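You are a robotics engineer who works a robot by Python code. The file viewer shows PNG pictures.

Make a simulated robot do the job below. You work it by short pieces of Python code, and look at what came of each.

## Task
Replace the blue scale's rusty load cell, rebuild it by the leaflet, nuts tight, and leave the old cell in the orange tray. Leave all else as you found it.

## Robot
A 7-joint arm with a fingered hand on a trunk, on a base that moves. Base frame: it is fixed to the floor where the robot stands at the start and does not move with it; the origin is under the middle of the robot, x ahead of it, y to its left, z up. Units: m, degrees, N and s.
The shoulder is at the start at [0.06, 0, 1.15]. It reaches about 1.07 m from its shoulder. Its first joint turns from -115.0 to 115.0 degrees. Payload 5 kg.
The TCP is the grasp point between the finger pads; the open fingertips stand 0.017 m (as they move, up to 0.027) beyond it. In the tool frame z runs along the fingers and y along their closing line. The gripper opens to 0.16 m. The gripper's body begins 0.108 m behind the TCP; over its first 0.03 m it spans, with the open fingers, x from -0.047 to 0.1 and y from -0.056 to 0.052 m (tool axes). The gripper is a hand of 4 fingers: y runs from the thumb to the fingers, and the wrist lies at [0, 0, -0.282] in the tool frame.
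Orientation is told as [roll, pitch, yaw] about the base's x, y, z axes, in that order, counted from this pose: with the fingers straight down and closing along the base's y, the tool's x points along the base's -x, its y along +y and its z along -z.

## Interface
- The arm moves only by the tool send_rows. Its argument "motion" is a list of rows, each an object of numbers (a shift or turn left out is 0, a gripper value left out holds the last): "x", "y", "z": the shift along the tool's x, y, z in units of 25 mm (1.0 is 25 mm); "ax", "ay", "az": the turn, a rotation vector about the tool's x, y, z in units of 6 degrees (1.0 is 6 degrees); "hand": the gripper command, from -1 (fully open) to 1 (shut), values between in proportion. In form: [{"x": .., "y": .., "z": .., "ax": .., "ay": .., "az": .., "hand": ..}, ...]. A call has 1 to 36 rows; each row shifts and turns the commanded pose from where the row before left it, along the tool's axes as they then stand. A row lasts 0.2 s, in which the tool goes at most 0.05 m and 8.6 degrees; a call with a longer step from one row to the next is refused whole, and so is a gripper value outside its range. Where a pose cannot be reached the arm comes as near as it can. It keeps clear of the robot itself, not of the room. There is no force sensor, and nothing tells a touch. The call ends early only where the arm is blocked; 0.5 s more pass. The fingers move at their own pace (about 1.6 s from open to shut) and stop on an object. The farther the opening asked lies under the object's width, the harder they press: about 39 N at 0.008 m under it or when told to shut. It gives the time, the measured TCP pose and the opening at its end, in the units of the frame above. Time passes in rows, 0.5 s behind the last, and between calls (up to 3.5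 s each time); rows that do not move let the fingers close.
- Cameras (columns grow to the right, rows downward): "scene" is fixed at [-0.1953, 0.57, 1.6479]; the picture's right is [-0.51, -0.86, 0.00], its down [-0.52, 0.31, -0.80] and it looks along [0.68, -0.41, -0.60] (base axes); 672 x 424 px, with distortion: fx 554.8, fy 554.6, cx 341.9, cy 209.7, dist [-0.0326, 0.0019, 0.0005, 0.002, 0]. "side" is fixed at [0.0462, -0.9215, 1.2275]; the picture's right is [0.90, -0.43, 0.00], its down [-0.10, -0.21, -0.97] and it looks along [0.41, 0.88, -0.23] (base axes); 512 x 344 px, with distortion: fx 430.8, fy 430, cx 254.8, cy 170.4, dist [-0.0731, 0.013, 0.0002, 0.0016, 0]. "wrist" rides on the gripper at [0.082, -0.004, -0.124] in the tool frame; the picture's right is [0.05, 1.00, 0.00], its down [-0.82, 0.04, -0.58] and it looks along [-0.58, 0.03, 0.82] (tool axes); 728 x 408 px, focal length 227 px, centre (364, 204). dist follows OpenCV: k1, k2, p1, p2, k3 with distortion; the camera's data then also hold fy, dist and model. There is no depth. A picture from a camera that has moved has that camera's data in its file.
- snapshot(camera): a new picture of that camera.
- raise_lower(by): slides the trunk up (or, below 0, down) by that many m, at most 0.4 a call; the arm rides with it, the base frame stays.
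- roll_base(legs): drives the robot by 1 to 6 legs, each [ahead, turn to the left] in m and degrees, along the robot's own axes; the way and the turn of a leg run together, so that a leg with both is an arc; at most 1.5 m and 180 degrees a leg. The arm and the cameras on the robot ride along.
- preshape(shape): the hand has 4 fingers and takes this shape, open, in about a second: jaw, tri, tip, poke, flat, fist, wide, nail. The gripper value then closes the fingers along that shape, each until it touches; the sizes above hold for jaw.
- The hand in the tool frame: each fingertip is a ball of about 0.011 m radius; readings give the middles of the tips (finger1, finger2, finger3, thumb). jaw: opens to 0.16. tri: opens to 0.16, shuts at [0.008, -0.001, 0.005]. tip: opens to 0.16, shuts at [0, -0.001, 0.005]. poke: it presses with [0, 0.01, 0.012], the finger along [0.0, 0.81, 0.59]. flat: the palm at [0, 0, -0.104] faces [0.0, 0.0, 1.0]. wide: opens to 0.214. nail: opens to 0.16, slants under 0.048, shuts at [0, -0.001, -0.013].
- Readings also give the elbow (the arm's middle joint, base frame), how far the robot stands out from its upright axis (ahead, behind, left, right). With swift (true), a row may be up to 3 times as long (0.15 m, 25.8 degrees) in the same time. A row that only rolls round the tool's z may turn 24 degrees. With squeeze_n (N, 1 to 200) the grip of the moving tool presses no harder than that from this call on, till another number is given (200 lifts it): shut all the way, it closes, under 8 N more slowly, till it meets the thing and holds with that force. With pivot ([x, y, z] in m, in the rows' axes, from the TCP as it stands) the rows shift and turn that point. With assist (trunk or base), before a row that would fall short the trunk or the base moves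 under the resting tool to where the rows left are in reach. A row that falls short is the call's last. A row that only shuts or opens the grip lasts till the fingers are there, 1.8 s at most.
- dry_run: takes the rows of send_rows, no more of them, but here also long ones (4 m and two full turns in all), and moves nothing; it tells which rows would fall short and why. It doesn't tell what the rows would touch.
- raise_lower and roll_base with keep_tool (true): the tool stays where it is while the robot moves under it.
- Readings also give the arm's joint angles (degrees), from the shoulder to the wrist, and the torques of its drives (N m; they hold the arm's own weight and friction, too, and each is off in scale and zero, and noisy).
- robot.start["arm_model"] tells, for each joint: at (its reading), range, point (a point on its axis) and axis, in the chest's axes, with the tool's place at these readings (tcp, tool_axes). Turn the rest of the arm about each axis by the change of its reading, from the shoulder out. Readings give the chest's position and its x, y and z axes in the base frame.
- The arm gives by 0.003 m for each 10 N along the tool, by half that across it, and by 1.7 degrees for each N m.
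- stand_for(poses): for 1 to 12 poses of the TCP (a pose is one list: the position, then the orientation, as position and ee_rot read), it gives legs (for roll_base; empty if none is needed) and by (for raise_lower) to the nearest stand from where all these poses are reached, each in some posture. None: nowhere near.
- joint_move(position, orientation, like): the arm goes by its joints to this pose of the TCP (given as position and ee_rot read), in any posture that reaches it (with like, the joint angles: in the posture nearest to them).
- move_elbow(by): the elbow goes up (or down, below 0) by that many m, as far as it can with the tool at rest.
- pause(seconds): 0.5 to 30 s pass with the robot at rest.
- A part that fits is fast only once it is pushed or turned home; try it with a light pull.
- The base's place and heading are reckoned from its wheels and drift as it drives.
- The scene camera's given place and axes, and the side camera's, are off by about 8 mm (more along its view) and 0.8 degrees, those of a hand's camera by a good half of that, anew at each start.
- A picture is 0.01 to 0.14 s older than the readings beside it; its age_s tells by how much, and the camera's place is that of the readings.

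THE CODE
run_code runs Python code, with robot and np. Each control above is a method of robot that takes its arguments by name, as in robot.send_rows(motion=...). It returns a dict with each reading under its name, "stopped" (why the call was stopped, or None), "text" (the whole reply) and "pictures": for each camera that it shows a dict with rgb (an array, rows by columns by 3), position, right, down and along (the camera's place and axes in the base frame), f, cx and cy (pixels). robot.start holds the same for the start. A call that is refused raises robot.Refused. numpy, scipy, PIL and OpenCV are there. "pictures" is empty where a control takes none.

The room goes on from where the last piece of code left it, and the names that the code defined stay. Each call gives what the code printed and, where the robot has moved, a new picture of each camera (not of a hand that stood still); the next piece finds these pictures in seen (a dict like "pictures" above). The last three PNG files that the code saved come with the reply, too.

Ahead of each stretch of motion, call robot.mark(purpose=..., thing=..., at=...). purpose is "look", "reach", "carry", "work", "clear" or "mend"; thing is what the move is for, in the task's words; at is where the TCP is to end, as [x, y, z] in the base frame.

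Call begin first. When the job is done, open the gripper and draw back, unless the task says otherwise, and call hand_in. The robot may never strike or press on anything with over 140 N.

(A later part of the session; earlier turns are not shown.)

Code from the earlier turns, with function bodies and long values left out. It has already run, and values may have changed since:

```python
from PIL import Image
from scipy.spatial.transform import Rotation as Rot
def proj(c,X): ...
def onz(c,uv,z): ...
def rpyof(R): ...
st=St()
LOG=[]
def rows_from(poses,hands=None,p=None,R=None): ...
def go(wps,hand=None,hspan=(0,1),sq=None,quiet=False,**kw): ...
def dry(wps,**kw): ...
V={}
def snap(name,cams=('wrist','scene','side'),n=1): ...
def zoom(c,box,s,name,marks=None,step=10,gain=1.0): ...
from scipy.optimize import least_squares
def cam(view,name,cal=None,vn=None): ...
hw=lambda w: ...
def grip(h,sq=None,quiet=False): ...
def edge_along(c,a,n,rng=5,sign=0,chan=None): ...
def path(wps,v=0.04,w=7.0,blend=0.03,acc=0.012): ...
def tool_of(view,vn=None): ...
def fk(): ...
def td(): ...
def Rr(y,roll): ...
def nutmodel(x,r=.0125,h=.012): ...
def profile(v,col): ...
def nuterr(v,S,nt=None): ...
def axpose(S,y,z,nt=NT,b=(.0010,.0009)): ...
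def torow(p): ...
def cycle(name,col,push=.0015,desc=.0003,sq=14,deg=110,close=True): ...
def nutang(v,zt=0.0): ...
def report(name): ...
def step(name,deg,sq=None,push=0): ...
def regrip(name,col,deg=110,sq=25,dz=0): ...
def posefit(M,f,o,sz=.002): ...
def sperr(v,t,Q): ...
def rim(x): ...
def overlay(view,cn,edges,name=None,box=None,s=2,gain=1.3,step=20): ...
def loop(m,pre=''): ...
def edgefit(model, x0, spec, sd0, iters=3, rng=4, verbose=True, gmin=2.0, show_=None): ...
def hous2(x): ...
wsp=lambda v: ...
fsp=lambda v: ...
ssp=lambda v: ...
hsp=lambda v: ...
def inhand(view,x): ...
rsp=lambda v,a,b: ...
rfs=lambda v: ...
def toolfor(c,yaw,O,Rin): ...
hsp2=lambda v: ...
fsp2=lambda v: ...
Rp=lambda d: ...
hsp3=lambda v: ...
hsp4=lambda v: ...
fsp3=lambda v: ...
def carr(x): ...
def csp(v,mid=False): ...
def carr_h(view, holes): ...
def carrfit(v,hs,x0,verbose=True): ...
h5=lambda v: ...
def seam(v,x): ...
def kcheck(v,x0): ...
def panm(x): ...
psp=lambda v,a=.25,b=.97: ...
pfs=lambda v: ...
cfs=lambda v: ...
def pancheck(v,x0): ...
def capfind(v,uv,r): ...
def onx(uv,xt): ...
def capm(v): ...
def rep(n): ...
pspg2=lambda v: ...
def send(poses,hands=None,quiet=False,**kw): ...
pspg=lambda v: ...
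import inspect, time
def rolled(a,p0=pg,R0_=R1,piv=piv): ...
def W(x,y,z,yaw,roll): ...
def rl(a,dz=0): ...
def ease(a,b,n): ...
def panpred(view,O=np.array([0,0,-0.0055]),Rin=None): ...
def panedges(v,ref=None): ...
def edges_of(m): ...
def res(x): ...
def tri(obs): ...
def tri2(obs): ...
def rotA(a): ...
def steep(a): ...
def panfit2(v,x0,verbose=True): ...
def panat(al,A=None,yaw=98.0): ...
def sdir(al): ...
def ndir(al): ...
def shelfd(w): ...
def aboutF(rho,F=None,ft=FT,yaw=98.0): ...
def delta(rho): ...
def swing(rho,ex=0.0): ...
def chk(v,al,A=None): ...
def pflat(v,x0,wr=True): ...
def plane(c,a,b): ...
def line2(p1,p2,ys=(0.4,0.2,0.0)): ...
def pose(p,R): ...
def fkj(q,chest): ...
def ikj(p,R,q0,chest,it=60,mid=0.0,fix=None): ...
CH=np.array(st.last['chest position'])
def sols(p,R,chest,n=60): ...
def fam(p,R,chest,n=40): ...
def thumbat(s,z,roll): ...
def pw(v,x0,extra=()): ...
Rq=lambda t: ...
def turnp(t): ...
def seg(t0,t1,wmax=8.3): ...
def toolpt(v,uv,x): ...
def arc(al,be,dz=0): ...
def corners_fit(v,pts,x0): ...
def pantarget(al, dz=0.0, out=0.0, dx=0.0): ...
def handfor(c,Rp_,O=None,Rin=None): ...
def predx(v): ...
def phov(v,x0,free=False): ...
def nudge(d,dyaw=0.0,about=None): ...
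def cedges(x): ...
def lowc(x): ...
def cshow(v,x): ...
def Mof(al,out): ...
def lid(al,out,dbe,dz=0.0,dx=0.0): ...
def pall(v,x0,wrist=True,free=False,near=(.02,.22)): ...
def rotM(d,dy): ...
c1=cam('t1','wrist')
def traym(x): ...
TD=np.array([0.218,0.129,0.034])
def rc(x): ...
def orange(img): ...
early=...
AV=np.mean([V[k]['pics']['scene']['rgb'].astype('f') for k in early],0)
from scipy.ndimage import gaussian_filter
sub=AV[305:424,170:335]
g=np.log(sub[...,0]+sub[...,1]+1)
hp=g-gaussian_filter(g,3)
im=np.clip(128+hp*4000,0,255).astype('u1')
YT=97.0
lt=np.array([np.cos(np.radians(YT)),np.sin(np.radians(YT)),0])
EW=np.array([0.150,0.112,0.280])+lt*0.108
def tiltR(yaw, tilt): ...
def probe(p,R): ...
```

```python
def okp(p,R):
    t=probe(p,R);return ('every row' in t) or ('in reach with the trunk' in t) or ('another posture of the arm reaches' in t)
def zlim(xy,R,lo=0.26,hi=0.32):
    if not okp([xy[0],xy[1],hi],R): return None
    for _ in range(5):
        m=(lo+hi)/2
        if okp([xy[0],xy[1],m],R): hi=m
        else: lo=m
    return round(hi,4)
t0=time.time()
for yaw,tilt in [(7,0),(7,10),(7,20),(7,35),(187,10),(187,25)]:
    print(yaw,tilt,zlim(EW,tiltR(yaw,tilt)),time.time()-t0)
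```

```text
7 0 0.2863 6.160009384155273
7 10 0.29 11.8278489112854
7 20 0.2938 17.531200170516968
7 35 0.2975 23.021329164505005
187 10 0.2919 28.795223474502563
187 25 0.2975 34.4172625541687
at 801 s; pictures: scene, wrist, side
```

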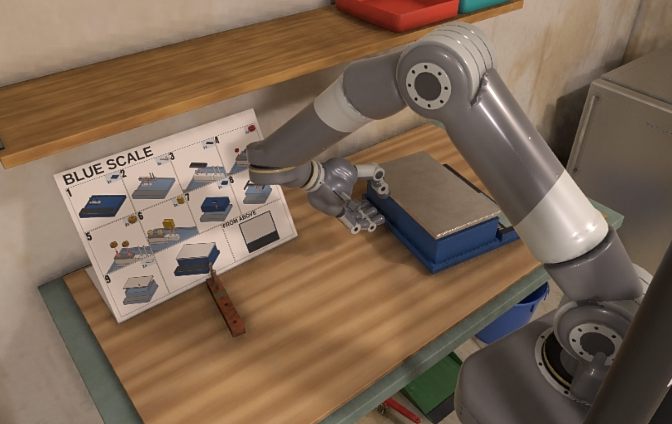

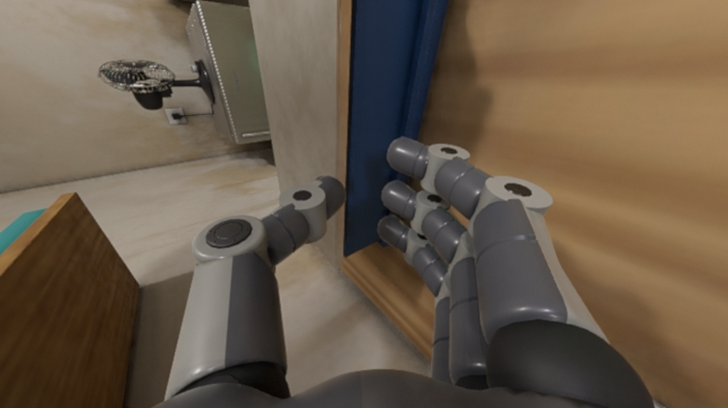

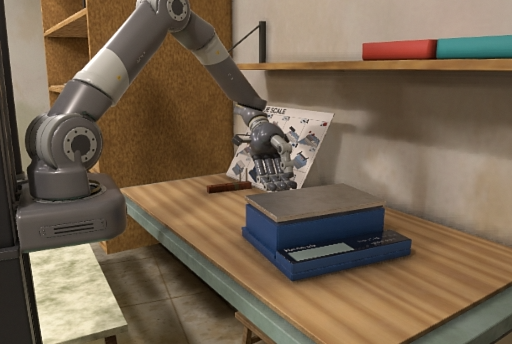

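```python
for yaw in (7,187):
    for z in (0.287,0.32,0.36,0.45): print(yaw,z,probe([EW[0],EW[1],z],tiltR(yaw,0)))
for dz in (0,-0.05,-0.1,-0.15):
    print('trunk',dz)
    S=sols(np.array([EW[0],EW[1],0.287]),tiltR(7,0),CH+np.array([0,0,dz]),50)
    Q=np.array([np.r_[q,ps[3]] for q,ps in S if q[5]>0]);Q=Q[np.argsort(Q[:,2])]
    for row in Q[np.unique(np.linspace(0,len(Q)-1,6).astype(int))]: print('    ',row[:7].round(0),'elbow',row[7:].round(2))
```

```text
7 0.287 would fall short: row 2 (row 2: the arm would meet the robot's body; short by 0.05 m and 4.0 degrees; the last pose is in reach with the trunk moved by -0.05 m; with assist the robot looks for a place from which the rows are in reach)
7 0.32 would fall short: row 2 (row 2: the arm would meet the robot's body; short by 0.024 m and 2.0 degrees; the last pose is in reach with the trunk moved by -0.05 m; with assist the robot looks for a place from which the rows are in reach)
7 0.36 every row is in reach
7 0.45 every row is in reach
187 0.287 would fall short: row 2 (row 2: the arm would meet the robot's body; short by 0.027 m and 7.0 degrees; the last pose is in reach with the trunk moved by -0.05 m; with assist the robot looks for a place from which the rows are in reach)
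187 0.32 every row is in reach
187 0.36 every row is in reach
187 0.45 every row is in reach
trunk 0
     [-112.  114.  -21.   98.  137.   44. -142.] elbow [-0.05  0.32  0.9 ]
     [112. 154.  -1.  98. 154.  86. -53.] elbow [ 0.01 -0.12  0.72]
     [ 82. 153.  14.  98. 162.  85. -39.] elbow [ 0.09 -0.14  0.73]
     [ 75. 152.  17.  98. 164.  85. -35.] elbow [ 0.11 -0.14  0.73]
     [  -7.  123.   29.   98. -164.   58.   36.] elbow [0.36 0.05 0.85]
     [  -6.  124.   29.   98. -164.   59.   34.] elbow [0.36 0.05 0.85]
trunk -0.05
     [-112.  107.  -21.  108.  136.   47. -146.] elbow [-0.06  0.34  0.89]
     [-84. 100.  -7. 108. 157.  33. 172.] elbow [0.11 0.37 0.93]
     [-83. 100.  -7. 108. 157.  33. 172.] elbow [0.11 0.37 0.93]
     [-78. 100.  -4. 108. 164.  32. 160.] elbow [0.14 0.37 0.94]
     [ 70. 148.  20. 108. 163.  93. -34.] elbow [ 0.13 -0.16  0.69]
     [  -6.  118.   29.  107. -164.   62.   37.] elbow [0.38 0.06 0.83]
trunk -0.1
     [-112.  101.  -22.  116.  135.   49. -149.] elbow [-0.06  0.35  0.88]
     [-84.  94.  -8. 116. 156.  35. 172.] elbow [0.1  0.38 0.93]
     [-77.  93.  -4. 116. 164.  34. 158.] elbow [0.15 0.38 0.93]
     [ 66. 145.  23. 116. 162. 101. -35.] elbow [ 0.15 -0.17  0.65]
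     [  -5.  113.   31.  116. -164.   67.   37.] elbow [0.4  0.05 0.81]
     [  -5.  113.   31.  116. -164.   67.   36.] elbow [0.4  0.05 0.81]
trunk -0.15
     [-112.   94.  -23.  124.  132.   51. -150.] elbow [-0.07  0.36  0.87]
     [-78.  86.  -4. 124. 163.  34. 159.] elbow [0.15 0.38 0.93]
     [110. 149.  -1. 124. 142. 114. -64.] elbow [ 0.   -0.15  0.59]
     [ -34.   93.   21.  124. -160.   48.   77.] elbow [0.37 0.23 0.89]
     [  -5.  107.   33.  124. -163.   70.   38.] elbow [0.42 0.06 0.79]
     [  -2.  109.   34.  124. -164.   73.   33.] elbow [0.41 0.03 0.78]
at 801 s; pictures: scene, wrist, side
```

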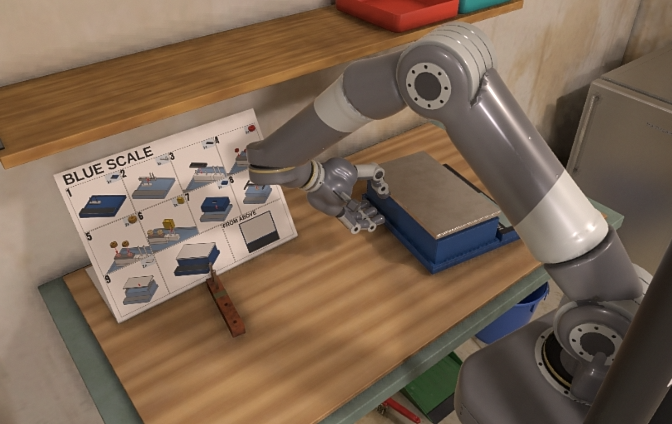

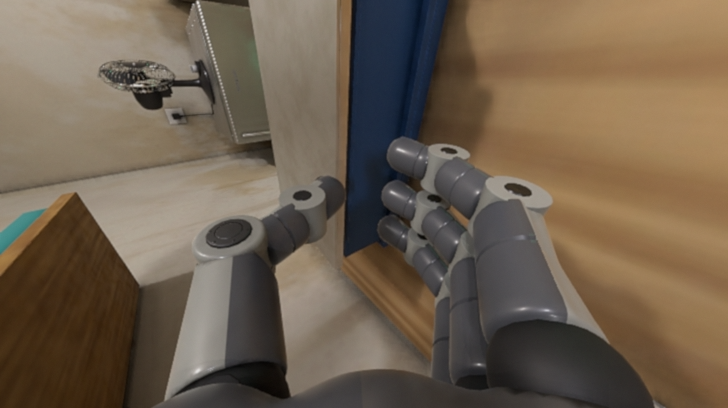

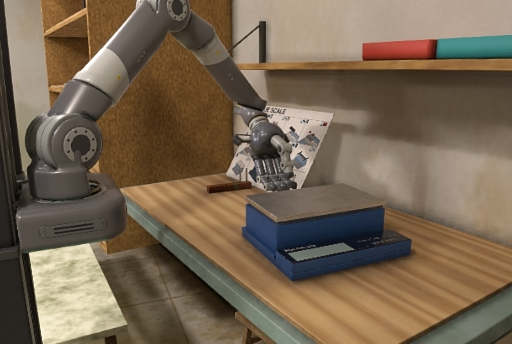

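```python
for yaw in (7,187):
  for nm,pp in [('deck',[EW[0],EW[1],0.287]),('above',[0.14,0.32,0.42]),('mid',[0.15,0.45,0.62]),('top',[0.20,0.50,0.92]),('place',[0.49,0.509,0.86])]:
    print(yaw,nm)
    S=sols(np.array(pp),tiltR(yaw,0),CH+np.array([0,0,-0.10]),60)
    for sg in (1,-1):
        Q=np.array([np.r_[q,ps[3]] for q,ps in S if q[5]*sg>0 and abs(q[2])<45 and q[0]<0])
        if len(Q):
            Q=Q[np.argsort(Q[:,2])]
            for row in Q[np.unique(np.linspace(0,len(Q)-1,3).astype(int))]: print('    ',row[:7].round(0),'elbow',row[7:].round(2))
```

```text
7 deck
     [-112.  101.  -22.  116.  134.   49. -148.] elbow [-0.07  0.35  0.88]
     [-84.  93.  -7. 116. 156.  35. 171.] elbow [0.11 0.38 0.93]
     [  -5.  113.   31.  116. -164.   67.   36.] elbow [0.4  0.05 0.81]
     [-112.  101.  -22.  116.  -20.  -49.   58.] elbow [-0.07  0.35  0.88]
     [-63.  93.   4. 116.  18. -34. -33.] elbow [0.23 0.35 0.93]
     [-22. 104.  25. 116.  49. -55. -92.] elbow [0.39 0.15 0.86]
7 above
     [-112.   78.  -30.  124.  111.   40. -129.] elbow [-0.07  0.37  1.04]
     [-80.  69.  -3. 124. 162.  15. 172.] elbow [0.13 0.37 1.09]
     [ -57.   71.   16.  124. -138.   24.   93.] elbow [0.26 0.32 1.08]
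     [-111.   78.  -29.  124.  -48.  -40.   71.] elbow [-0.06  0.37  1.04]
     [-75.  69.   1. 124.   8. -14. -23.] elbow [0.16 0.36 1.09]
     [-48.  74.  24. 124.  64. -32. -86.] elbow [0.31 0.3  1.06]
7 mid
     [-112.   49.  -38.  119.   49.   39.  -76.] elbow [-0.03  0.3   1.22]
     [-82.  41.  -4. 119.   1.  24. -30.] elbow [0.1  0.28 1.26]
     [-59.  44.  23. 119. -46.  29.   7.] elbow [0.2  0.26 1.24]
     [-112.   49.  -38.  119. -111.  -39.  124.] elbow [-0.03  0.3   1.22]
     [-106.   46.  -31.  119. -121.  -34.  129.] elbow [-0.    0.3   1.23]
     [ -68.   42.   13.  119.  164.  -25. -172.] elbow [0.16 0.27 1.25]
7 top
     [-111.   22.  -45.  100.   -4.   76.  -58.] elbow [0.03 0.17 1.34]
     [-104.   20.  -36.  100.   -8.   75.  -54.] elbow [0.04 0.17 1.34]
     [-55.  18.  24. 100. -29.  74. -36.] elbow [0.14 0.14 1.35]
     [-103.   20.  -35.  100. -147.  -75.  168.] elbow [0.05 0.16 1.34]
     [ -93.   18.  -23.  100. -152.  -74.  172.] elbow [0.07 0.16 1.35]
7 place
     [-44.  42.   9.  71. -29.  81. -66.] elbow [0.26 0.21 1.25]
     [ -45.   42.    8.   71. -163.  -80.  159.] elbow [0.26 0.21 1.25]
     [ -45.   42.    9.   71. -163.  -81.  159.] elbow [0.26 0.21 1.25]
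     [ -45.   42.    9.   71. -163.  -81.  160.] elbow [0.26 0.21 1.25]
187 deck
     [-112.  101.  -22.  116.  134.   49.   31.] elbow [-0.06  0.35  0.88]
     [ -43.   96.   15.  116. -164.   41.  -88.] elbow [0.33 0.27 0.91]
     [  -5.  113.   31.  116. -164.   67. -144.] elbow [0.4  0.05 0.81]
     [-112.  101.  -22.  116.  -20.  -49. -122.] elbow [-0.07  0.35  0.88]
     [-49.  95.  12. 116.  33. -38. 121.] elbow [0.31 0.29 0.92]
     [ -8. 111.  30. 116.  52. -65.  76.] elbow [0.4  0.07 0.82]
187 above
     [-104.   74.  -23.  124.  117.   32.   44.] elbow [-0.01  0.38  1.06]
     [-80.  69.  -3. 124. 164.  15. -10.] elbow [0.13 0.37 1.09]
     [ -53.   72.   19.  124. -135.   27.  -93.] elbow [0.28 0.31 1.07]
     [-112.   78.  -30.  124.  -48.  -40. -108.] elbow [-0.07  0.37  1.04]
     [-78.  69.  -2. 124.  -4. -14. 172.] elbow [0.14 0.37 1.09]
     [-38.  80.  32. 124.  70. -43.  86.] elbow [0.35 0.25 1.03]
187 mid
     [-112.   49.  -38.  119.   48.   39.  104.] elbow [-0.03  0.3   1.22]
     [-73.  41.   7. 119. -18.  24. 166.] elbow [0.14 0.27 1.26]
     [ -58.   44.   23.  119.  -47.   29. -172.] elbow [0.2  0.26 1.24]
     [-108.   47.  -34.  119. -117.  -36.  -54.] elbow [-0.02  0.3   1.23]
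     [ -84.   41.   -5.  119. -164.  -24.  -21.] elbow [0.1  0.28 1.26]
     [-42.  52.  43. 119. 128. -43.  44.] elbow [0.28 0.24 1.21]
187 top
     [-110.   22.  -44.  100.   -5.   76.  123.] elbow [0.03 0.17 1.34]
     [-108.   21.  -42.  100.   -6.   76.  123.] elbow [0.03 0.17 1.34]
     [-39.  22.  44. 100. -38.  76. 150.] elbow [0.18 0.13 1.34]
     [-108.   21.  -42.  100. -143.  -76.  -14.] elbow [0.03 0.17 1.34]
     [ -66.   17.   10.  100. -163.  -74.    1.] elbow [0.12 0.14 1.35]
     [ -63.   17.   14.  100. -164.  -74.    2.] elbow [0.12 0.14 1.35]
187 place
     [-62.  43. -20.  71.  -9.  82. 101.] elbow [0.21 0.25 1.25]
     [-48.  42.   4.  71. -26.  80. 112.] elbow [0.25 0.21 1.25]
     [-27.  47.  40.  71. -54.  86. 125.] elbow [0.32 0.16 1.23]
     [ -69.   46.  -34.   71. -131.  -84.  -37.] elbow [0.19 0.27 1.24]
     [ -61.   43.  -18.   71. -143.  -81.  -32.] elbow [0.21 0.25 1.25]
     [ -44.   42.   10.   71. -164.  -81.  -20.] elbow [0.26 0.21 1.25]
at 801 s; pictures: none, as the robot has not moved
```

```python
CH2=CH+np.array([0,0,-0.08]);RV=tiltR(7,0)
qtop,e,_=ikj(np.array([0.24,0.45,0.90]),RV,[-62,18,0,100,-18,74,-42],CH2);print(qtop.round(0),e)
qab,e,_=ikj(np.array([0.137,0.27,0.40]),RV,[-72,75,0,122,8,-20,-20],CH2);print(qab.round(0),e)
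qdk,e,_=ikj(np.array([0.137,0.219,0.287]),RV,qab,CH2);print(qdk.round(0),e)
for t in np.linspace(0,1,11):
    f,F,_,ps=fkj(qtop+(qab-qtop)*t,CH2);print('%.1f'%t,f.round(3),'z',F[:,2].round(2),'y',F[:,1].round(2),'wrist',(f-F[:,2]*.282).round(2),'elbow',ps[3].round(2),'tray far end',(f-F[:,1]*0.218).round(2))
c0=cam('t0','wrist');print('cabinet/low table',[onz(c0,uv,0.375).round(3) for uv in [(344,122),(339,209),(187,35),(2,22)]],onz(cam('t0','side'),(126.5,323),0.375).round(3))
print('baskets',[onz(c1,uv,0.0).round(2) for uv in [(147,162),(105,110)]],[onz(c1,uv,0.29).round(2) for uv in [(139,213),(3,133)]])
print('cabinet foot',onz(cam('t0','side'),(106,253),0.0).round(2),onz(cam('t0','side'),(158,243),0.0).round(2))
```

```text
[-65.  15.   3. 110. -19.  65. -45.] 3.0264128070861652e-05
[-73.  76.   1. 125.   9. -25. -20.] 3.640951974282988e-06
[-71.  95.   0. 113.   9. -33. -18.] 3.391927507206213e-06
0.0 [0.24 0.45 0.9 ] z [ 0.  0. -1.] y [-0.12  0.99  0.  ] wrist [0.24 0.45 1.18] elbow [0.12 0.13 1.37] tray far end [0.27 0.23 0.9 ]
0.1 [0.238 0.46  0.839] z [-0.01 -0.   -1.  ] y [-0.13  0.99 -0.  ] wrist [0.24 0.46 1.12] elbow [0.13 0.16 1.36] tray far end [0.27 0.24 0.84]
0.2 [0.232 0.463 0.778] z [-0.01 -0.   -1.  ] y [-0.14  0.99  0.  ] wrist [0.24 0.46 1.06] elbow [0.14 0.2  1.34] tray far end [0.26 0.25 0.78]
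0.3 [0.224 0.46  0.718] z [-0.02 -0.   -1.  ] y [-0.15  0.99  0.  ] wrist [0.23 0.46 1.  ] elbow [0.15 0.23 1.31] tray far end [0.26 0.24 0.72]
0.4 [0.214 0.45  0.661] z [-0.02  0.   -1.  ] y [-0.15  0.99  0.  ] wrist [0.22 0.45 0.94] elbow [0.16 0.26 1.28] tray far end [0.25 0.23 0.66]
0.5 [0.202 0.434 0.606] z [-0.03  0.   -1.  ] y [-0.14  0.99  0.01] wrist [0.21 0.43 0.89] elbow [0.17 0.29 1.25] tray far end [0.23 0.22 0.6 ]
0.6 [0.189 0.412 0.555] z [-0.03  0.   -1.  ] y [-0.14  0.99  0.01] wrist [0.2  0.41 0.84] elbow [0.17 0.31 1.22] tray far end [0.22 0.2  0.55]
0.7 [0.176 0.383 0.508] z [-0.02  0.   -1.  ] y [-0.13  0.99  0.01] wrist [0.18 0.38 0.79] elbow [0.18 0.33 1.18] tray far end [0.2  0.17 0.51]
0.8 [0.162 0.35  0.467] z [-0.02  0.   -1.  ] y [-0.13  0.99  0.01] wrist [0.17 0.35 0.75] elbow [0.18 0.35 1.14] tray far end [0.19 0.13 0.47]
0.9 [0.149 0.312 0.43 ] z [-0.01  0.   -1.  ] y [-0.12  0.99  0.  ] wrist [0.15 0.31 0.71] elbow [0.18 0.36 1.1 ] tray far end [0.18 0.1  0.43]
1.0 [0.137 0.27  0.4  ] z [-0.  0. -1.] y [-0.12  0.99  0.  ] wrist [0.14 0.27 0.68] elbow [0.17 0.37 1.06] tray far end [0.16 0.05 0.4 ]
cabinet/low table [array([0.049, 0.463, 0.375]), array([-0.285,  0.434,  0.375]), array([0.185, 0.884, 0.375]), array([0.124, 1.32 , 0.375])] [0.203 0.454 0.375]
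baskets [array([-0.62,  0.16,  0.  ]), array([-0.53,  0.36,  0.  ])] [array([-0.61,  0.14,  0.29]), array([-0.54,  0.48,  0.29])]
cabinet foot [0.29 2.   0.  ] [0.66 2.03 0.  ]
at 801 s; pictures: none, as the robot has not moved
```

```python
w=[(np.array([0.55,0.07,0.965]),Rr(0,-48)),(np.array([0.40,0.29,0.99]),Rr(4,-18)),(np.array([0.21,0.46,0.98]),RV)]
for p_,R_ in path(w,v=0.045,w=6,blend=0.08): 
    assert shelfd(p_-R_[:,2]*.282)>0.1
r=dry(w,v=0.045,w=6,blend=0.08);assert 'every row is in reach' in r['text']
robot.mark(purpose='mend',thing='orange tray',at=[0.017,0.219,0.287])
go(w,v=0.045,w=6,blend=0.08,hand=hw(0.05),hspan=(0.2,0.45))
r=robot.roll_base(legs=[[-0.12,0]]);print(r['text']);LOG.append(r)
r=robot.raise_lower(by=-0.08);print(r['text']);LOG.append(r);st.last=r
```

```text
17 every row is in reach
fingertips at the last pose, as now bent (base frame): [[0.177, 0.478, 0.972], [0.207, 0.48, 0.972], [0.237, 0.484, 0.972], [0.213, 0.434, 0.974]]
t 804.6 pos [0.2097, 0.4571, 0.9776] rot [0.0, 0.0, 6.9] w 0.0499 stopped None
  err mm [-0.3 -2.9 -2.4] q [-46.0, 16.7, 29.8, 110.3, -27.6, 65.0, -34.2] tq [0.78, -15.43, 3.61, -7.15, 0.08, -0.3, -0.13]
clock: 806.0
position: [0.0899, 0.4588, 0.9779]
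ee_rot: [0.1, 0.0, 6.9]
gripper_width: 0.0499
shape: wide
fingertips: [[0.029, 0.036, 0.006], [0.0004, 0.0365, 0.0069], [-0.0299, 0.0362, 0.0074], [-0.0003, -0.0382, 0.0038]]
joint angles: [-46.0, 16.7, 29.8, 110.3, -27.6, 64.9, -34.2]
joint torques: [0.58, -15.52, 2.82, -7.18, -0.08, -0.16, -0.03]
elbow: [0.0251, 0.1186, 1.4532]
trunk travel left (down, up): [-0.699, 0.291]
robot x, y, heading: [-0.1251, 0.0001, -0.1]
stands out: [0.302, 0.302, 0.543, 0.345]
chest position: [-0.1208, 0.0004, 1.0908]
chest axes: [[1.0, -0.0009, 0.0003], [0.0009, 1.0, -0.0002], [-0.0003, 0.0002, 1.0]]
clock: 807.6
position: [0.09, 0.4591, 0.8995]
ee_rot: [0.3, 0.0, 6.9]
gripper_width: 0.0499
shape: wide
fingertips: [[0.029, 0.036, 0.006], [0.0004, 0.0365, 0.0069], [-0.0299, 0.0362, 0.0074], [-0.0003, -0.0382, 0.0038]]
joint angles: [-45.9, 16.7, 29.9, 110.4, -27.5, 64.8, -34.2]
joint torques: [0.76, -15.01, 3.04, -7.16, -0.01, -0.29, 0.0]
elbow: [0.0294, 0.1193, 1.371]
trunk travel left (down, up): [-0.619, 0.371]
robot x, y, heading: [-0.1249, 0.0001, -0.2]
stands out: [0.302, 0.302, 0.543, 0.345]
chest position: [-0.1209, 0.0008, 1.0103]
chest axes: [[1.0, -0.0013, 0.0], [0.0013, 1.0, -0.0002], [0.0, 0.0002, 1.0]]
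at 808 s; pictures: scene, wrist, side
```

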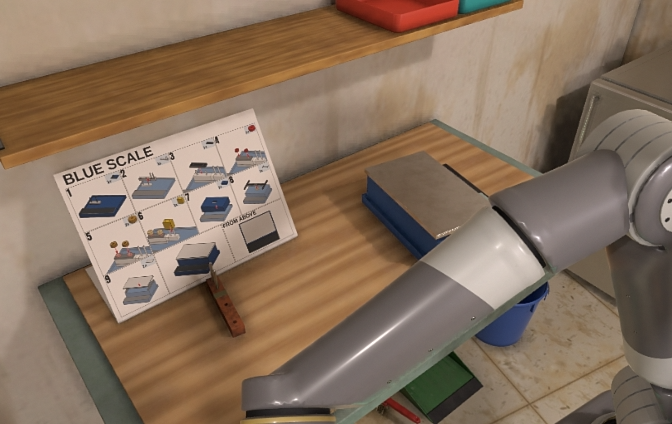

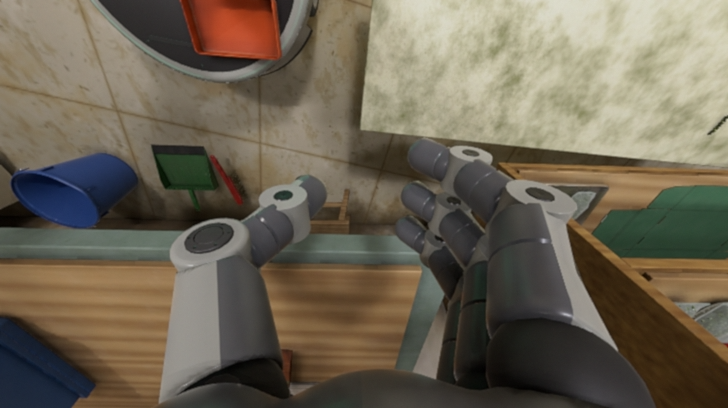

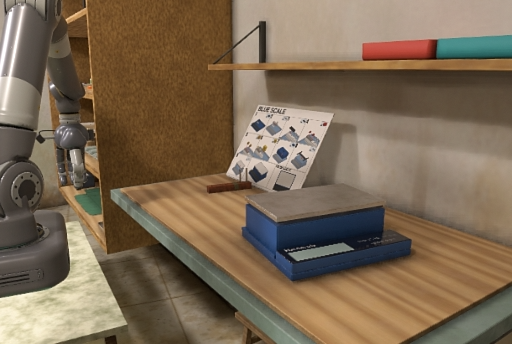

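```python
BX=-0.1207
st.p=st.p+np.array([BX,0,-0.08]);print(st.p,st.last['position'])
snap('v_a',n=3)
import copy
def shifted(src,dst,d):
    v=dict(V[src]);p,R=tool_of(src);v['est']=(p+np.array(d),R);V[dst]=v
shifted('t1','t1b',[BX,0,0])
zoom(V['v_a']['pics']['wrist'],(160,0,330,90),7,'a.png',gain=1.3)
x0=np.r_[0.150+BX,0.112,0.29,0,0,97,TD]
sp=[('t1b','wrist','-+','++',.15,.85,14),('t1b','wrist','--','+-',.15,.85,14),('t1b','wrist','--','-+',.2,.8,10),('t1b','wrist','b+-','b++',.2,.8,10),
    ('v_a','wrist','--','+-',.12,.85,16),('v_a','wrist','--','-+',.15,.6,8),('v_a','wrist','b+-','b++',.15,.6,8)]
XT=edgefit(traym,x0,sp,[.02,.02,.03,.01,.01,5,.004,.004,.003],iters=6,rng=4,gmin=1.)
a=overlay('t1b','wrist',edges_of(traym(XT)),None,(280,55,370,145),7);b=overlay('v_a','wrist',edges_of(traym(XT)),None,(170,0,300,90),7,gain=1.5)
Image.fromarray(np.hstack([a,b])).save('b.png')
```

```text
[0.0893 0.46   0.9   ] [0.09, 0.4591, 0.8995]
x [ 0.0277  0.0962  0.2596 -0.0002 -0.0001 96.4836  0.2307  0.1364  0.0327]
   [('wr-+|++', 14, 0.1, 0.73), ('wr--|+-', 14, -1.03, 0.14), ('wr--|-+', 10, -0.01, 0.71), ('wrb+-|b++', 10, 0.07, 0.46), ('wr--|+-', 16, 0.26, 0.16), ('wr--|-+', 8, 0.04, 0.13), ('wrb+-|b++', 8, -0.1, 0.33)]
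at 808 s; pictures: a.png, b.png
```

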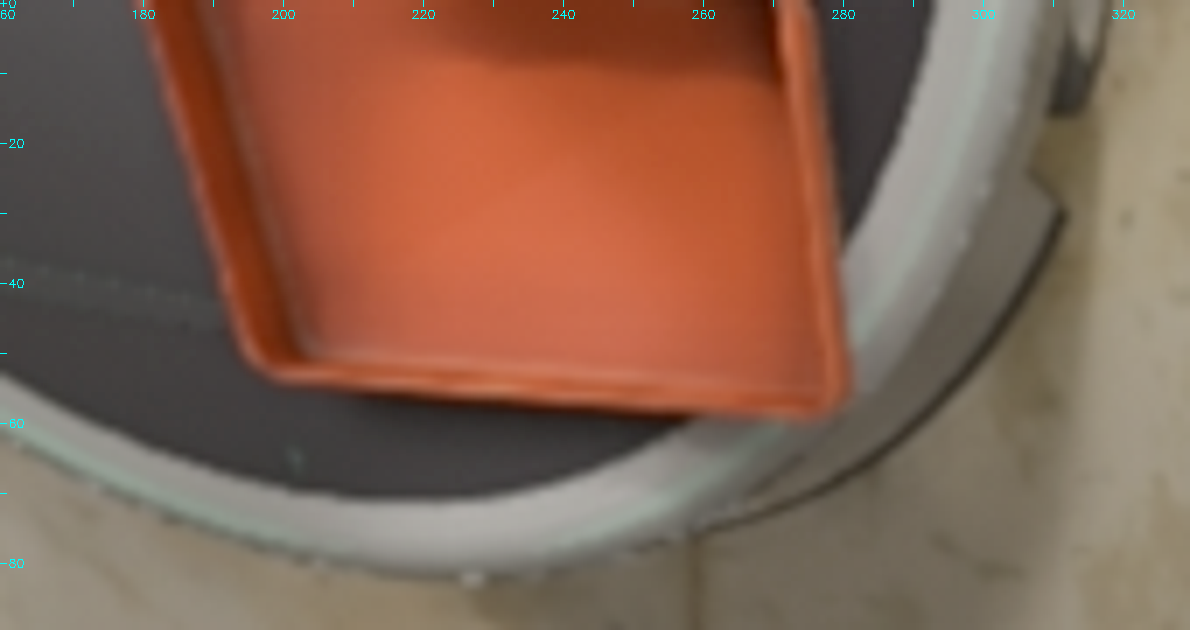

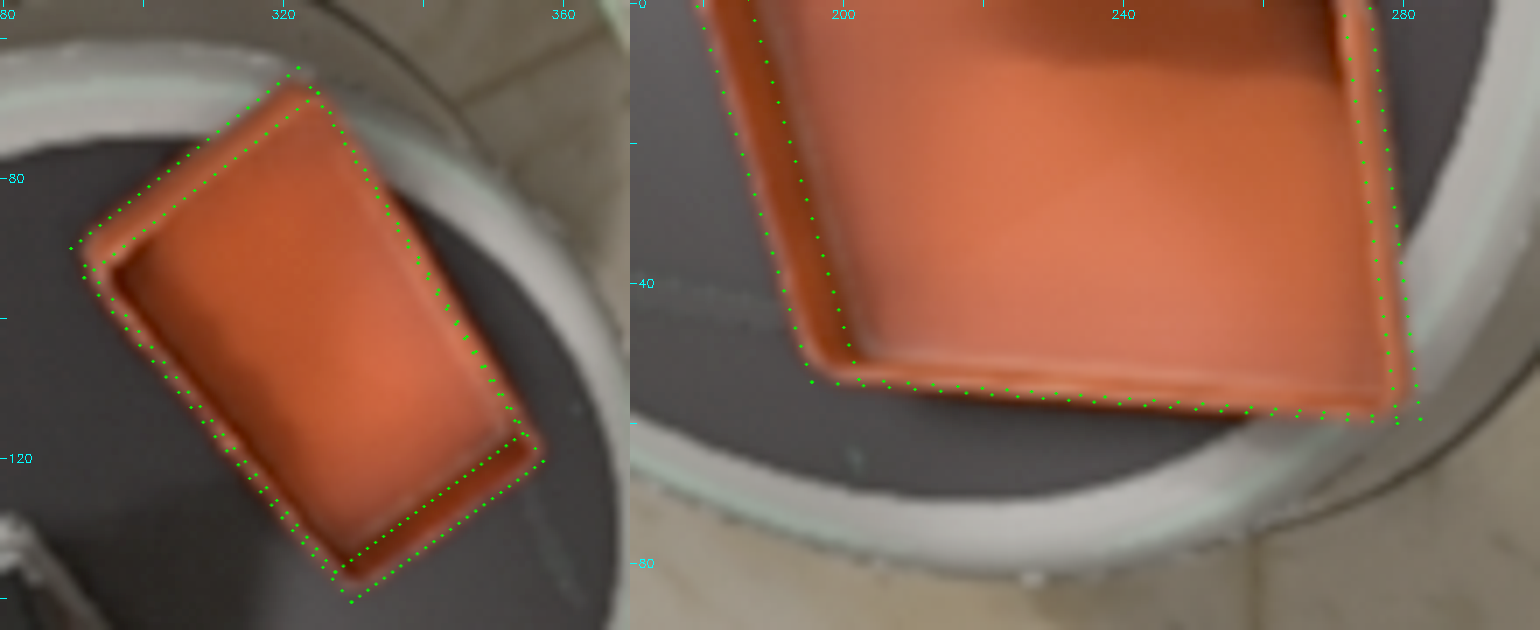

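```python
PAB=np.array([0.137+BX,0.26,0.40]);CH2=np.array(st.last['chest position'])
qab,e,_=ikj(PAB,RV,[-75,76,-1,125,8,-25,-18],CH2);print(qab.round(1),e)
q0=np.array(st.last['joint angles'])
for t in np.linspace(0,1,6):
    f,F,_,ps=fkj(q0+(qab-q0)*t,CH2);print('%.1f'%t,f.round(3),'z',F[:,2].round(2),'elbow',ps[3].round(2))
robot.mark(purpose='reach',thing='orange tray',at=[float(v) for v in PAB.round(3)])
r=robot.joint_move(position=[float(v) for v in PAB],orientation=[float(v) for v in rpyof(RV)],like=[float(v) for v in qab]);print(r['text']);LOG.append(r);st.last=r
st.p=PAB.copy();st.R=RV.copy()
snap('v_b',n=3)
```

```text
[-73.1  76.9   0.2 125.8   7.1 -26.3 -17.6] 8.089428310316515e-07
0.0 [0.089 0.459 0.898] z [-0.  0. -1.] elbow [0.03 0.12 1.37]
0.2 [0.068 0.476 0.781] z [-0.1   0.03 -0.99] elbow [0.06 0.18 1.33]
0.4 [0.041 0.464 0.665] z [-0.15  0.05 -0.99] elbow [0.08 0.24 1.28]
0.6 [0.017 0.422 0.557] z [-0.15  0.04 -0.99] elbow [0.09 0.3  1.21]
0.8 [0.007 0.351 0.466] z [-0.1   0.03 -0.99] elbow [0.07 0.34 1.14]
1.0 [0.016 0.26  0.4  ] z [ 0. -0. -1.] elbow [0.05 0.37 1.06]
clock: 811.7
position: [0.0169, 0.2605, 0.3995]
ee_rot: [0.0, 0.0, 7.1]
gripper_width: 0.05
shape: wide
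fingertips: [[0.029, 0.036, 0.006], [0.0004, 0.0365, 0.0069], [-0.0299, 0.0362, 0.0074], [-0.0003, -0.0382, 0.0038]]
joint angles: [-73.1, 77.0, 0.3, 125.7, 7.4, -26.3, -18.1]
joint torques: [1.03, -18.24, 0.03, 1.95, -0.08, -0.04, -0.07]
elbow: [0.052, 0.369, 1.0587]
trunk travel left (down, up): [-0.619, 0.371]
robot x, y, heading: [-0.1249, 0.0001, -0.2]
stands out: [0.302, 0.302, 0.45, 0.345]
chest position: [-0.121, 0.0009, 1.0108]
chest axes: [[1.0, -0.0013, 0.0001], [0.0013, 1.0, -0.0003], [-0.0001, 0.0003, 1.0]]
at 812 s; pictures: scene, wrist, side
```

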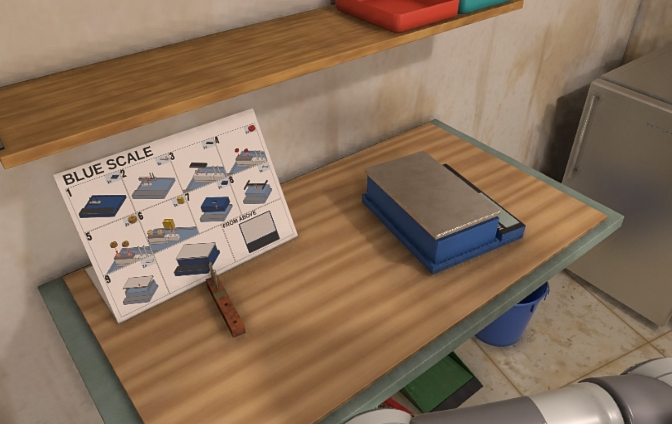

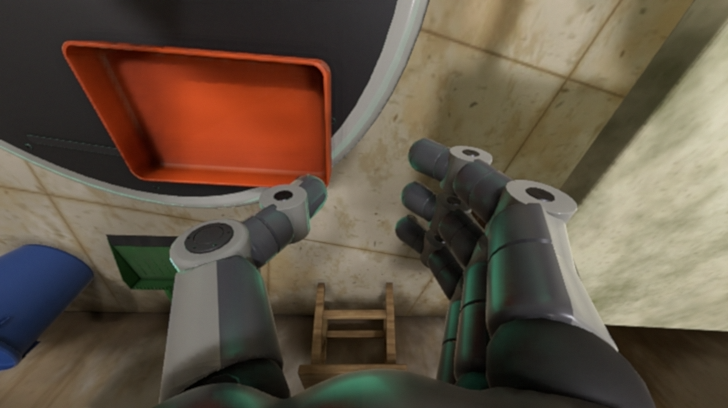

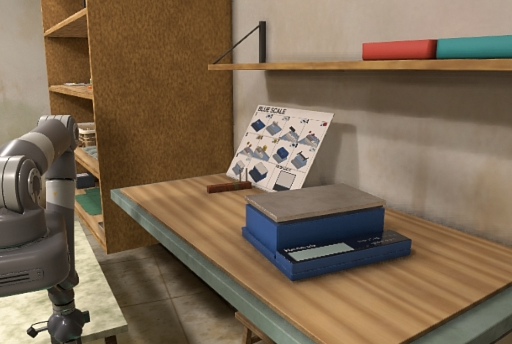

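```python
def oedge(c): pass
# original pose and size from the start pictures
sp0=[('s0','scene','--','+-',.12,.88,20),('s0','scene','--','-+',.15,.85,10),('s0','scene','+-','++',.15,.6,8),('s0','scene','b-+','b++',.1,.55,12),('s0','side','b-+','b++',.15,.85,10),('s0','side','b--','b-+',.15,.85,10),('s0','side','+-','++',.15,.85,10),('s0','side','--','+-',.15,.85,10)]
XT0=edgefit(traym,np.r_[0.386,0.401,0.866,0,0,98,TD],sp0,[.01,.01,.005,.01,.01,3,.005,.005,.003],iters=6,rng=3,gmin=1.)
overlay('s0','scene',edges_of(traym(XT0)),'a.png',(170,305,335,424),6)
def spb(v): return [(v,'wrist','-+','++',.1,.9,20),(v,'wrist','--','+-',.1,.7,16),(v,'wrist','--','-+',.15,.85,14),(v,'wrist','+-','++',.25,.85,12)]
XT=edgefit(traym,np.r_[0.150+BX,0.108,0.288,0,0,96.5,XT0[6:]],spb('v_b'),[.02,.02,.03,.01,.01,5,1e-5,1e-5,1e-5],iters=7,rng=9,gmin=1.)
XTb=edgefit(traym,XT,spb('v_b')+sp,[.02,.02,.03,.01,.01,5,.004,.004,.003],iters=6,rng=3,gmin=1.)
overlay('v_b','wrist',edges_of(traym(XT)),'b.png',(40,20,360,210),4,gain=1.5);
```

```text
x [ 0.3884  0.4004  0.8683 -0.0001 -0.0004 97.8444  0.2194  0.1248  0.0363]
   [('sc--|+-', 20, -0.03, 0.1), ('sc--|-+', 10, 0.02, 0.11), ('sc+-|++', 8, 0.22, 1.14), ('scb-+|b++', 12, -0.19, 0.18), ('sib-+|b++', 10, 0.36, 0.12), ('sib--|b-+', 10, -0.13, 0.12), ('si+-|++', 10, -0.11, 0.13), ('si--|+-', 10, 0.32, 0.57)]
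x [ 0.0272  0.1173  0.2989 -0.003  -0.0032 96.6401  0.2194  0.1248  0.0363]
   [('wr-+|++', 20, 0.19, 2.79), ('wr--|+-', 16, -0.21, 2.0), ('wr--|-+', 14, -0.14, 0.23), ('wr+-|++', 12, 0.05, 3.21)]
x [ 0.0285  0.1162  0.2966 -0.0037 -0.003  96.2738  0.2218  0.1261  0.0304]
   [('wr-+|++', 20, -0.04, 0.16), ('wr--|+-', 16, -0.07, 0.36), ('wr--|-+', 14, -0.05, 0.11), ('wr+-|++', 12, -0.02, 0.54), ('wr-+|++', 14, 1.11, 0.89), ('wr--|+-', 14, -1.13, 0.16), ('wr--|-+', 10, -0.47, 0.15), ('wrb+-|b++', 10, -0.18, 0.37), ('wr--|+-', 16, 0.36, 0.19), ('wr--|-+', 8, 0.79, 0.08), ('wrb+-|b++', 8, 1.32, 0.73)]
at 812 s; pictures: a.png, b.png
```

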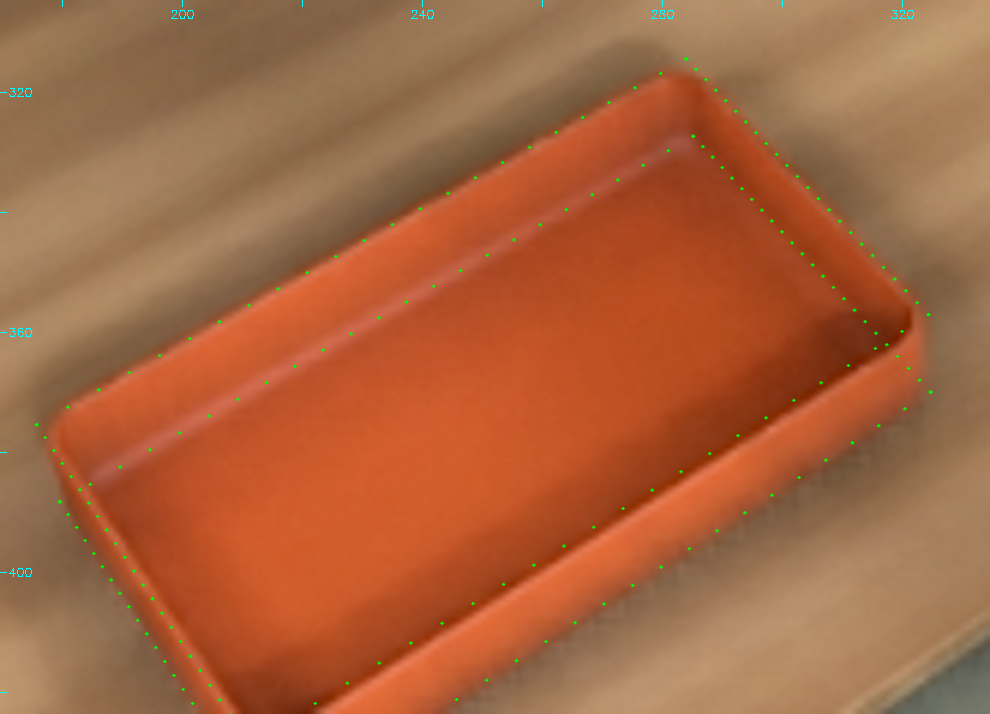

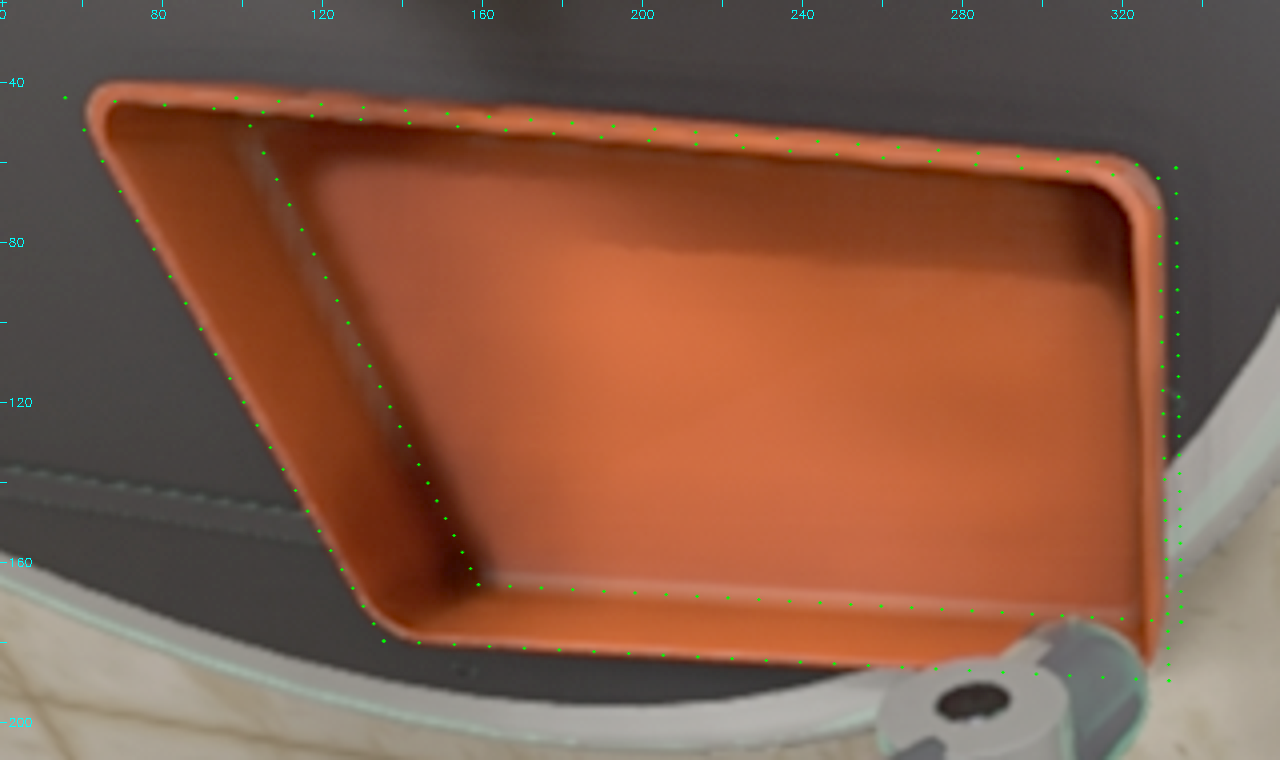

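```python
OC=[1,-.6,-.4]
def trayfit(v,x0,spec,sd=None):
    # outer edges by colour step (orange inside)
    x=np.array(x0,float);c=cam(v,'wrist')
    for it in range(4):
        m=traym(x);ob=[];ctr=proj(c,x[:3])[0]
        for A,B,t0,t1,n in spec:
            for t in np.linspace(t0,t1,n):
                X=m[A]+(m[B]-m[A])*t;a=proj(c,X)[0];b=proj(c,X+(m[B]-m[A])*.01)[0];d=(b-a)/np.linalg.norm(b-a);nn=np.array([-d[1],d[0]])
                if nn@(ctr-a)<0: nn=-nn
                if not(4<a[0]<723 and 4<a[1]<403): continue
                e,g=edge_along(c,a,nn,rng=7 if it==0 else 4,chan=OC)
                if g>2: ob.append((A,B,t,e,nn))
        def res(y):
            m=traym(y);return np.r_[[(proj(c,m[A]+(m[B]-m[A])*t)[0]-e)@nn for A,B,t,e,nn in ob],.3*(y-x0)/np.array(sd or [.02,.02,.03,.01,.01,5,1e-5,.002,1e-5])]
        s=least_squares(res,x,x_scale='jac',loss='soft_l1',f_scale=.4);x=s.x
    print(x.round(4),len(ob),np.std(s.fun[:len(ob)]).round(2));return x
SPT=[('-+','++',.1,.9,20),('--','+-',.1,.65,14),('--','-+',.15,.85,14),('+-','++',.3,.85,10)]
XT=trayfit('v_b',np.r_[0.027,0.114,0.295,0,0,96.5,0.219,0.129,0.035],SPT)
overlay('v_b','wrist',edges_of(traym(XT))[:4],'b.png',(40,20,360,210),4,gain=1.5)
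YT=XT[5];lt=np.array([np.cos(np.radians(YT)),np.sin(np.radians(YT)),0]);RV=Rr(YT-90,0)
EW=XT[:3]+lt*(XT[6]/2-0.002);print('end wall',EW)
for z in (0.290,0.288,0.286,0.284):
    r=robot.dry_run(motion=rows_from([(np.array([EW[0],EW[1]+.002,0.34]),RV),(np.array([EW[0],EW[1]+.002,z]),RV)]));print(z,r['text'])
```

```text
[ 0.0254  0.1174  0.2993 -0.0004  0.0004 96.3386  0.219   0.1289  0.035 ] 58 0.28
end wall [0.0135 0.2242 0.2993]
0.29 every row is in reach
fingertips at the last pose, as now bent (base frame): [[-0.02, 0.259, 0.284], [0.01, 0.262, 0.283], [0.039, 0.265, 0.283], [0.018, 0.188, 0.286]]
0.288 every row is in reach
fingertips at the last pose, as now bent (base frame): [[-0.02, 0.259, 0.282], [0.01, 0.262, 0.281], [0.039, 0.265, 0.281], [0.018, 0.188, 0.284]]
0.286 every row is in reach
fingertips at the last pose, as now bent (base frame): [[-0.02, 0.259, 0.28], [0.01, 0.262, 0.279], [0.039, 0.265, 0.279], [0.018, 0.188, 0.282]]
0.284 every row is in reach
fingertips at the last pose, as now bent (base frame): [[-0.02, 0.259, 0.278], [0.01, 0.262, 0.277], [0.039, 0.265, 0.277], [0.018, 0.188, 0.28]]
at 812 s; pictures: scene, wrist, side, b.png
```

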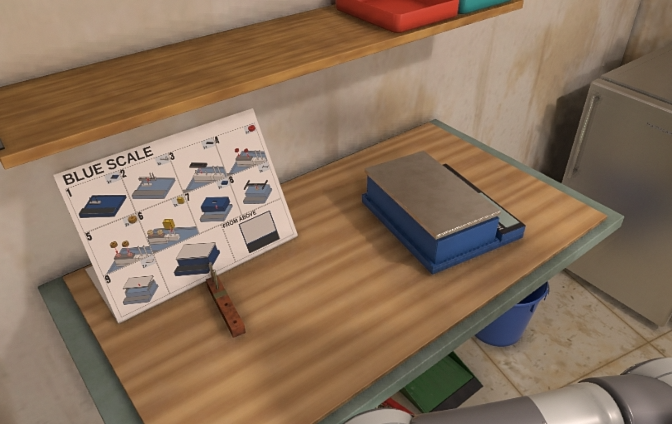

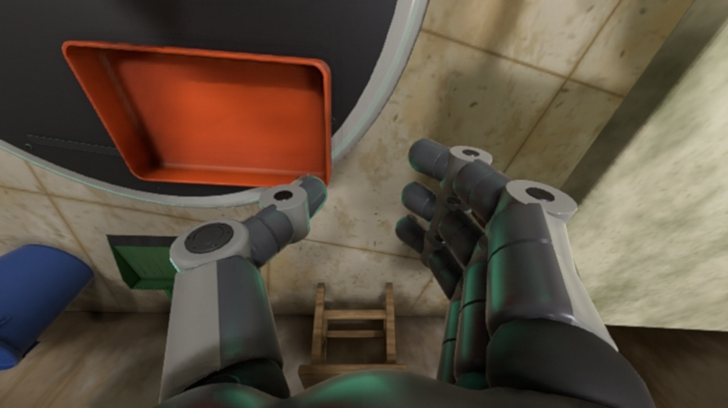

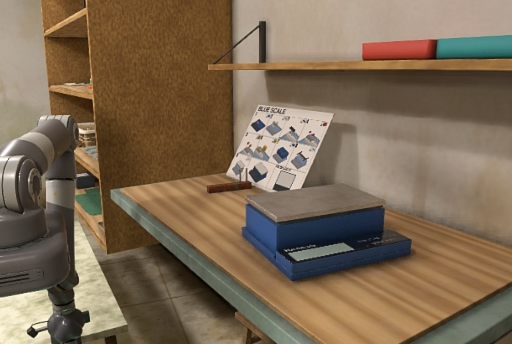

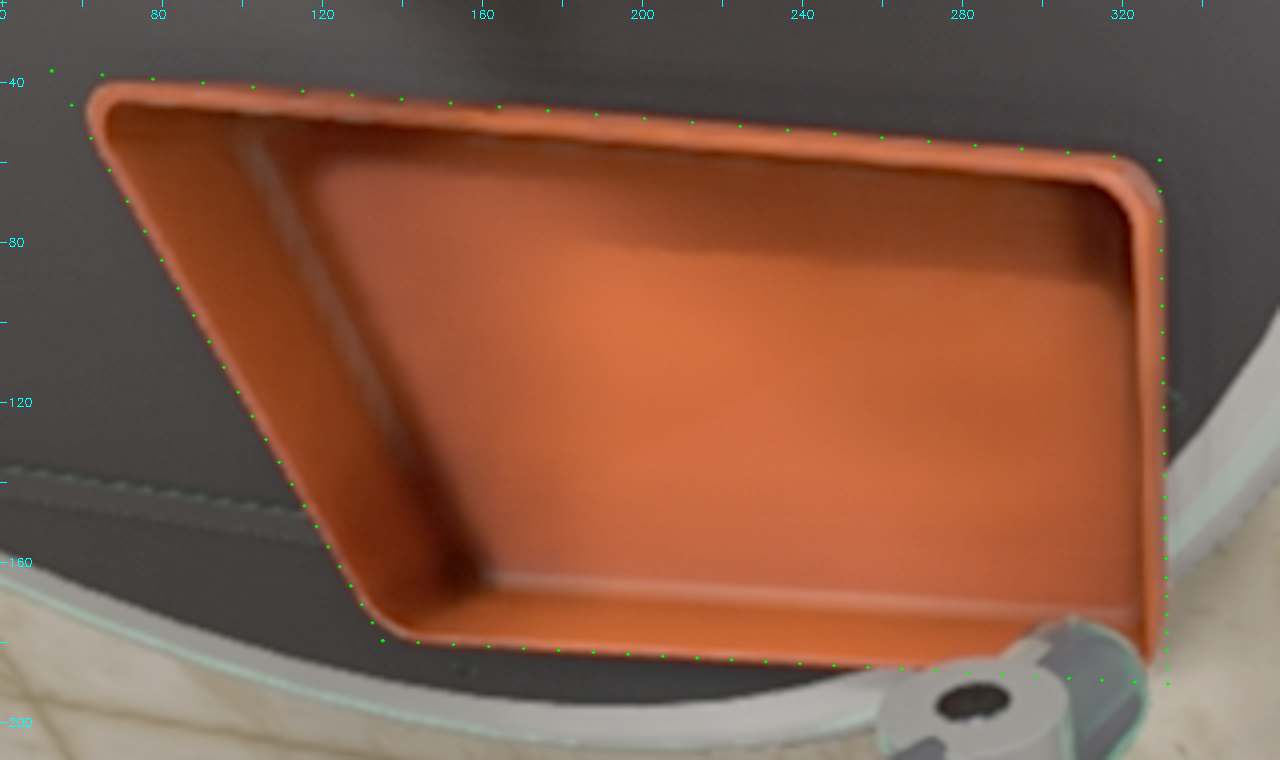

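```python
PT=np.array([EW[0],EW[1]+0.0015,0.289])
robot.mark(purpose='reach',thing='orange tray',at=[float(v) for v in PT.round(3)])
go([(PT+np.array([0,0.002,0.04]),RV),(PT,RV)],v=0.02,acc=0.005,blend=0.02);print(st.last['elbow'])
snap('v_c')
grip(1.0,25);td()
snap('v_d',n=2)
a=overlay('v_c','wrist',edges_of(traym(XT))[:4],None,None,1.5,gain=1.4);b=overlay('v_d','wrist',edges_of(traym(XT))[:4],None,None,1.5,gain=1.4)
Image.fromarray(np.vstack([a,b])).save('a.png')
```

```text
t 813.8 pos [0.0147, 0.2252, 0.2892] rot [-0.1, 0.0, 6.1] w 0.05 stopped None
  err mm [ 1.1682 -0.5202  0.2   ] q [-71.4, 94.9, 0.1, 112.2, 8.3, -31.3, -17.1] tq [1.04, -17.69, 0.04, 3.09, -0.03, -0.3, -0.11]
[0.0616, 0.3619, 0.9399]
t 816.3 pos [0.0147, 0.2253, 0.2893] rot [0.0, -0.1, 6.2] w 0.0003 stopped None
  err mm [ 1.1682 -0.4202  0.3   ] q [-71.5, 94.9, 0.1, 112.2, 8.3, -31.4, -17.1] tq [0.8, -17.1, 0.52, 2.71, -0.03, -0.11, -0.05]
  tips [[0.03, 0.0086, 0.0061], [0.0003, 0.0072, 0.0053], [-0.0295, 0.0067, 0.007], [0.0003, -0.0149, 0.0039]]
  f2 [0.0003 0.0072 0.0053] thumb [ 0.0003 -0.0149  0.0039] gap -0.0005 idle [0.0086 0.0061]
at 816 s; pictures: scene, wrist, side, a.png
```

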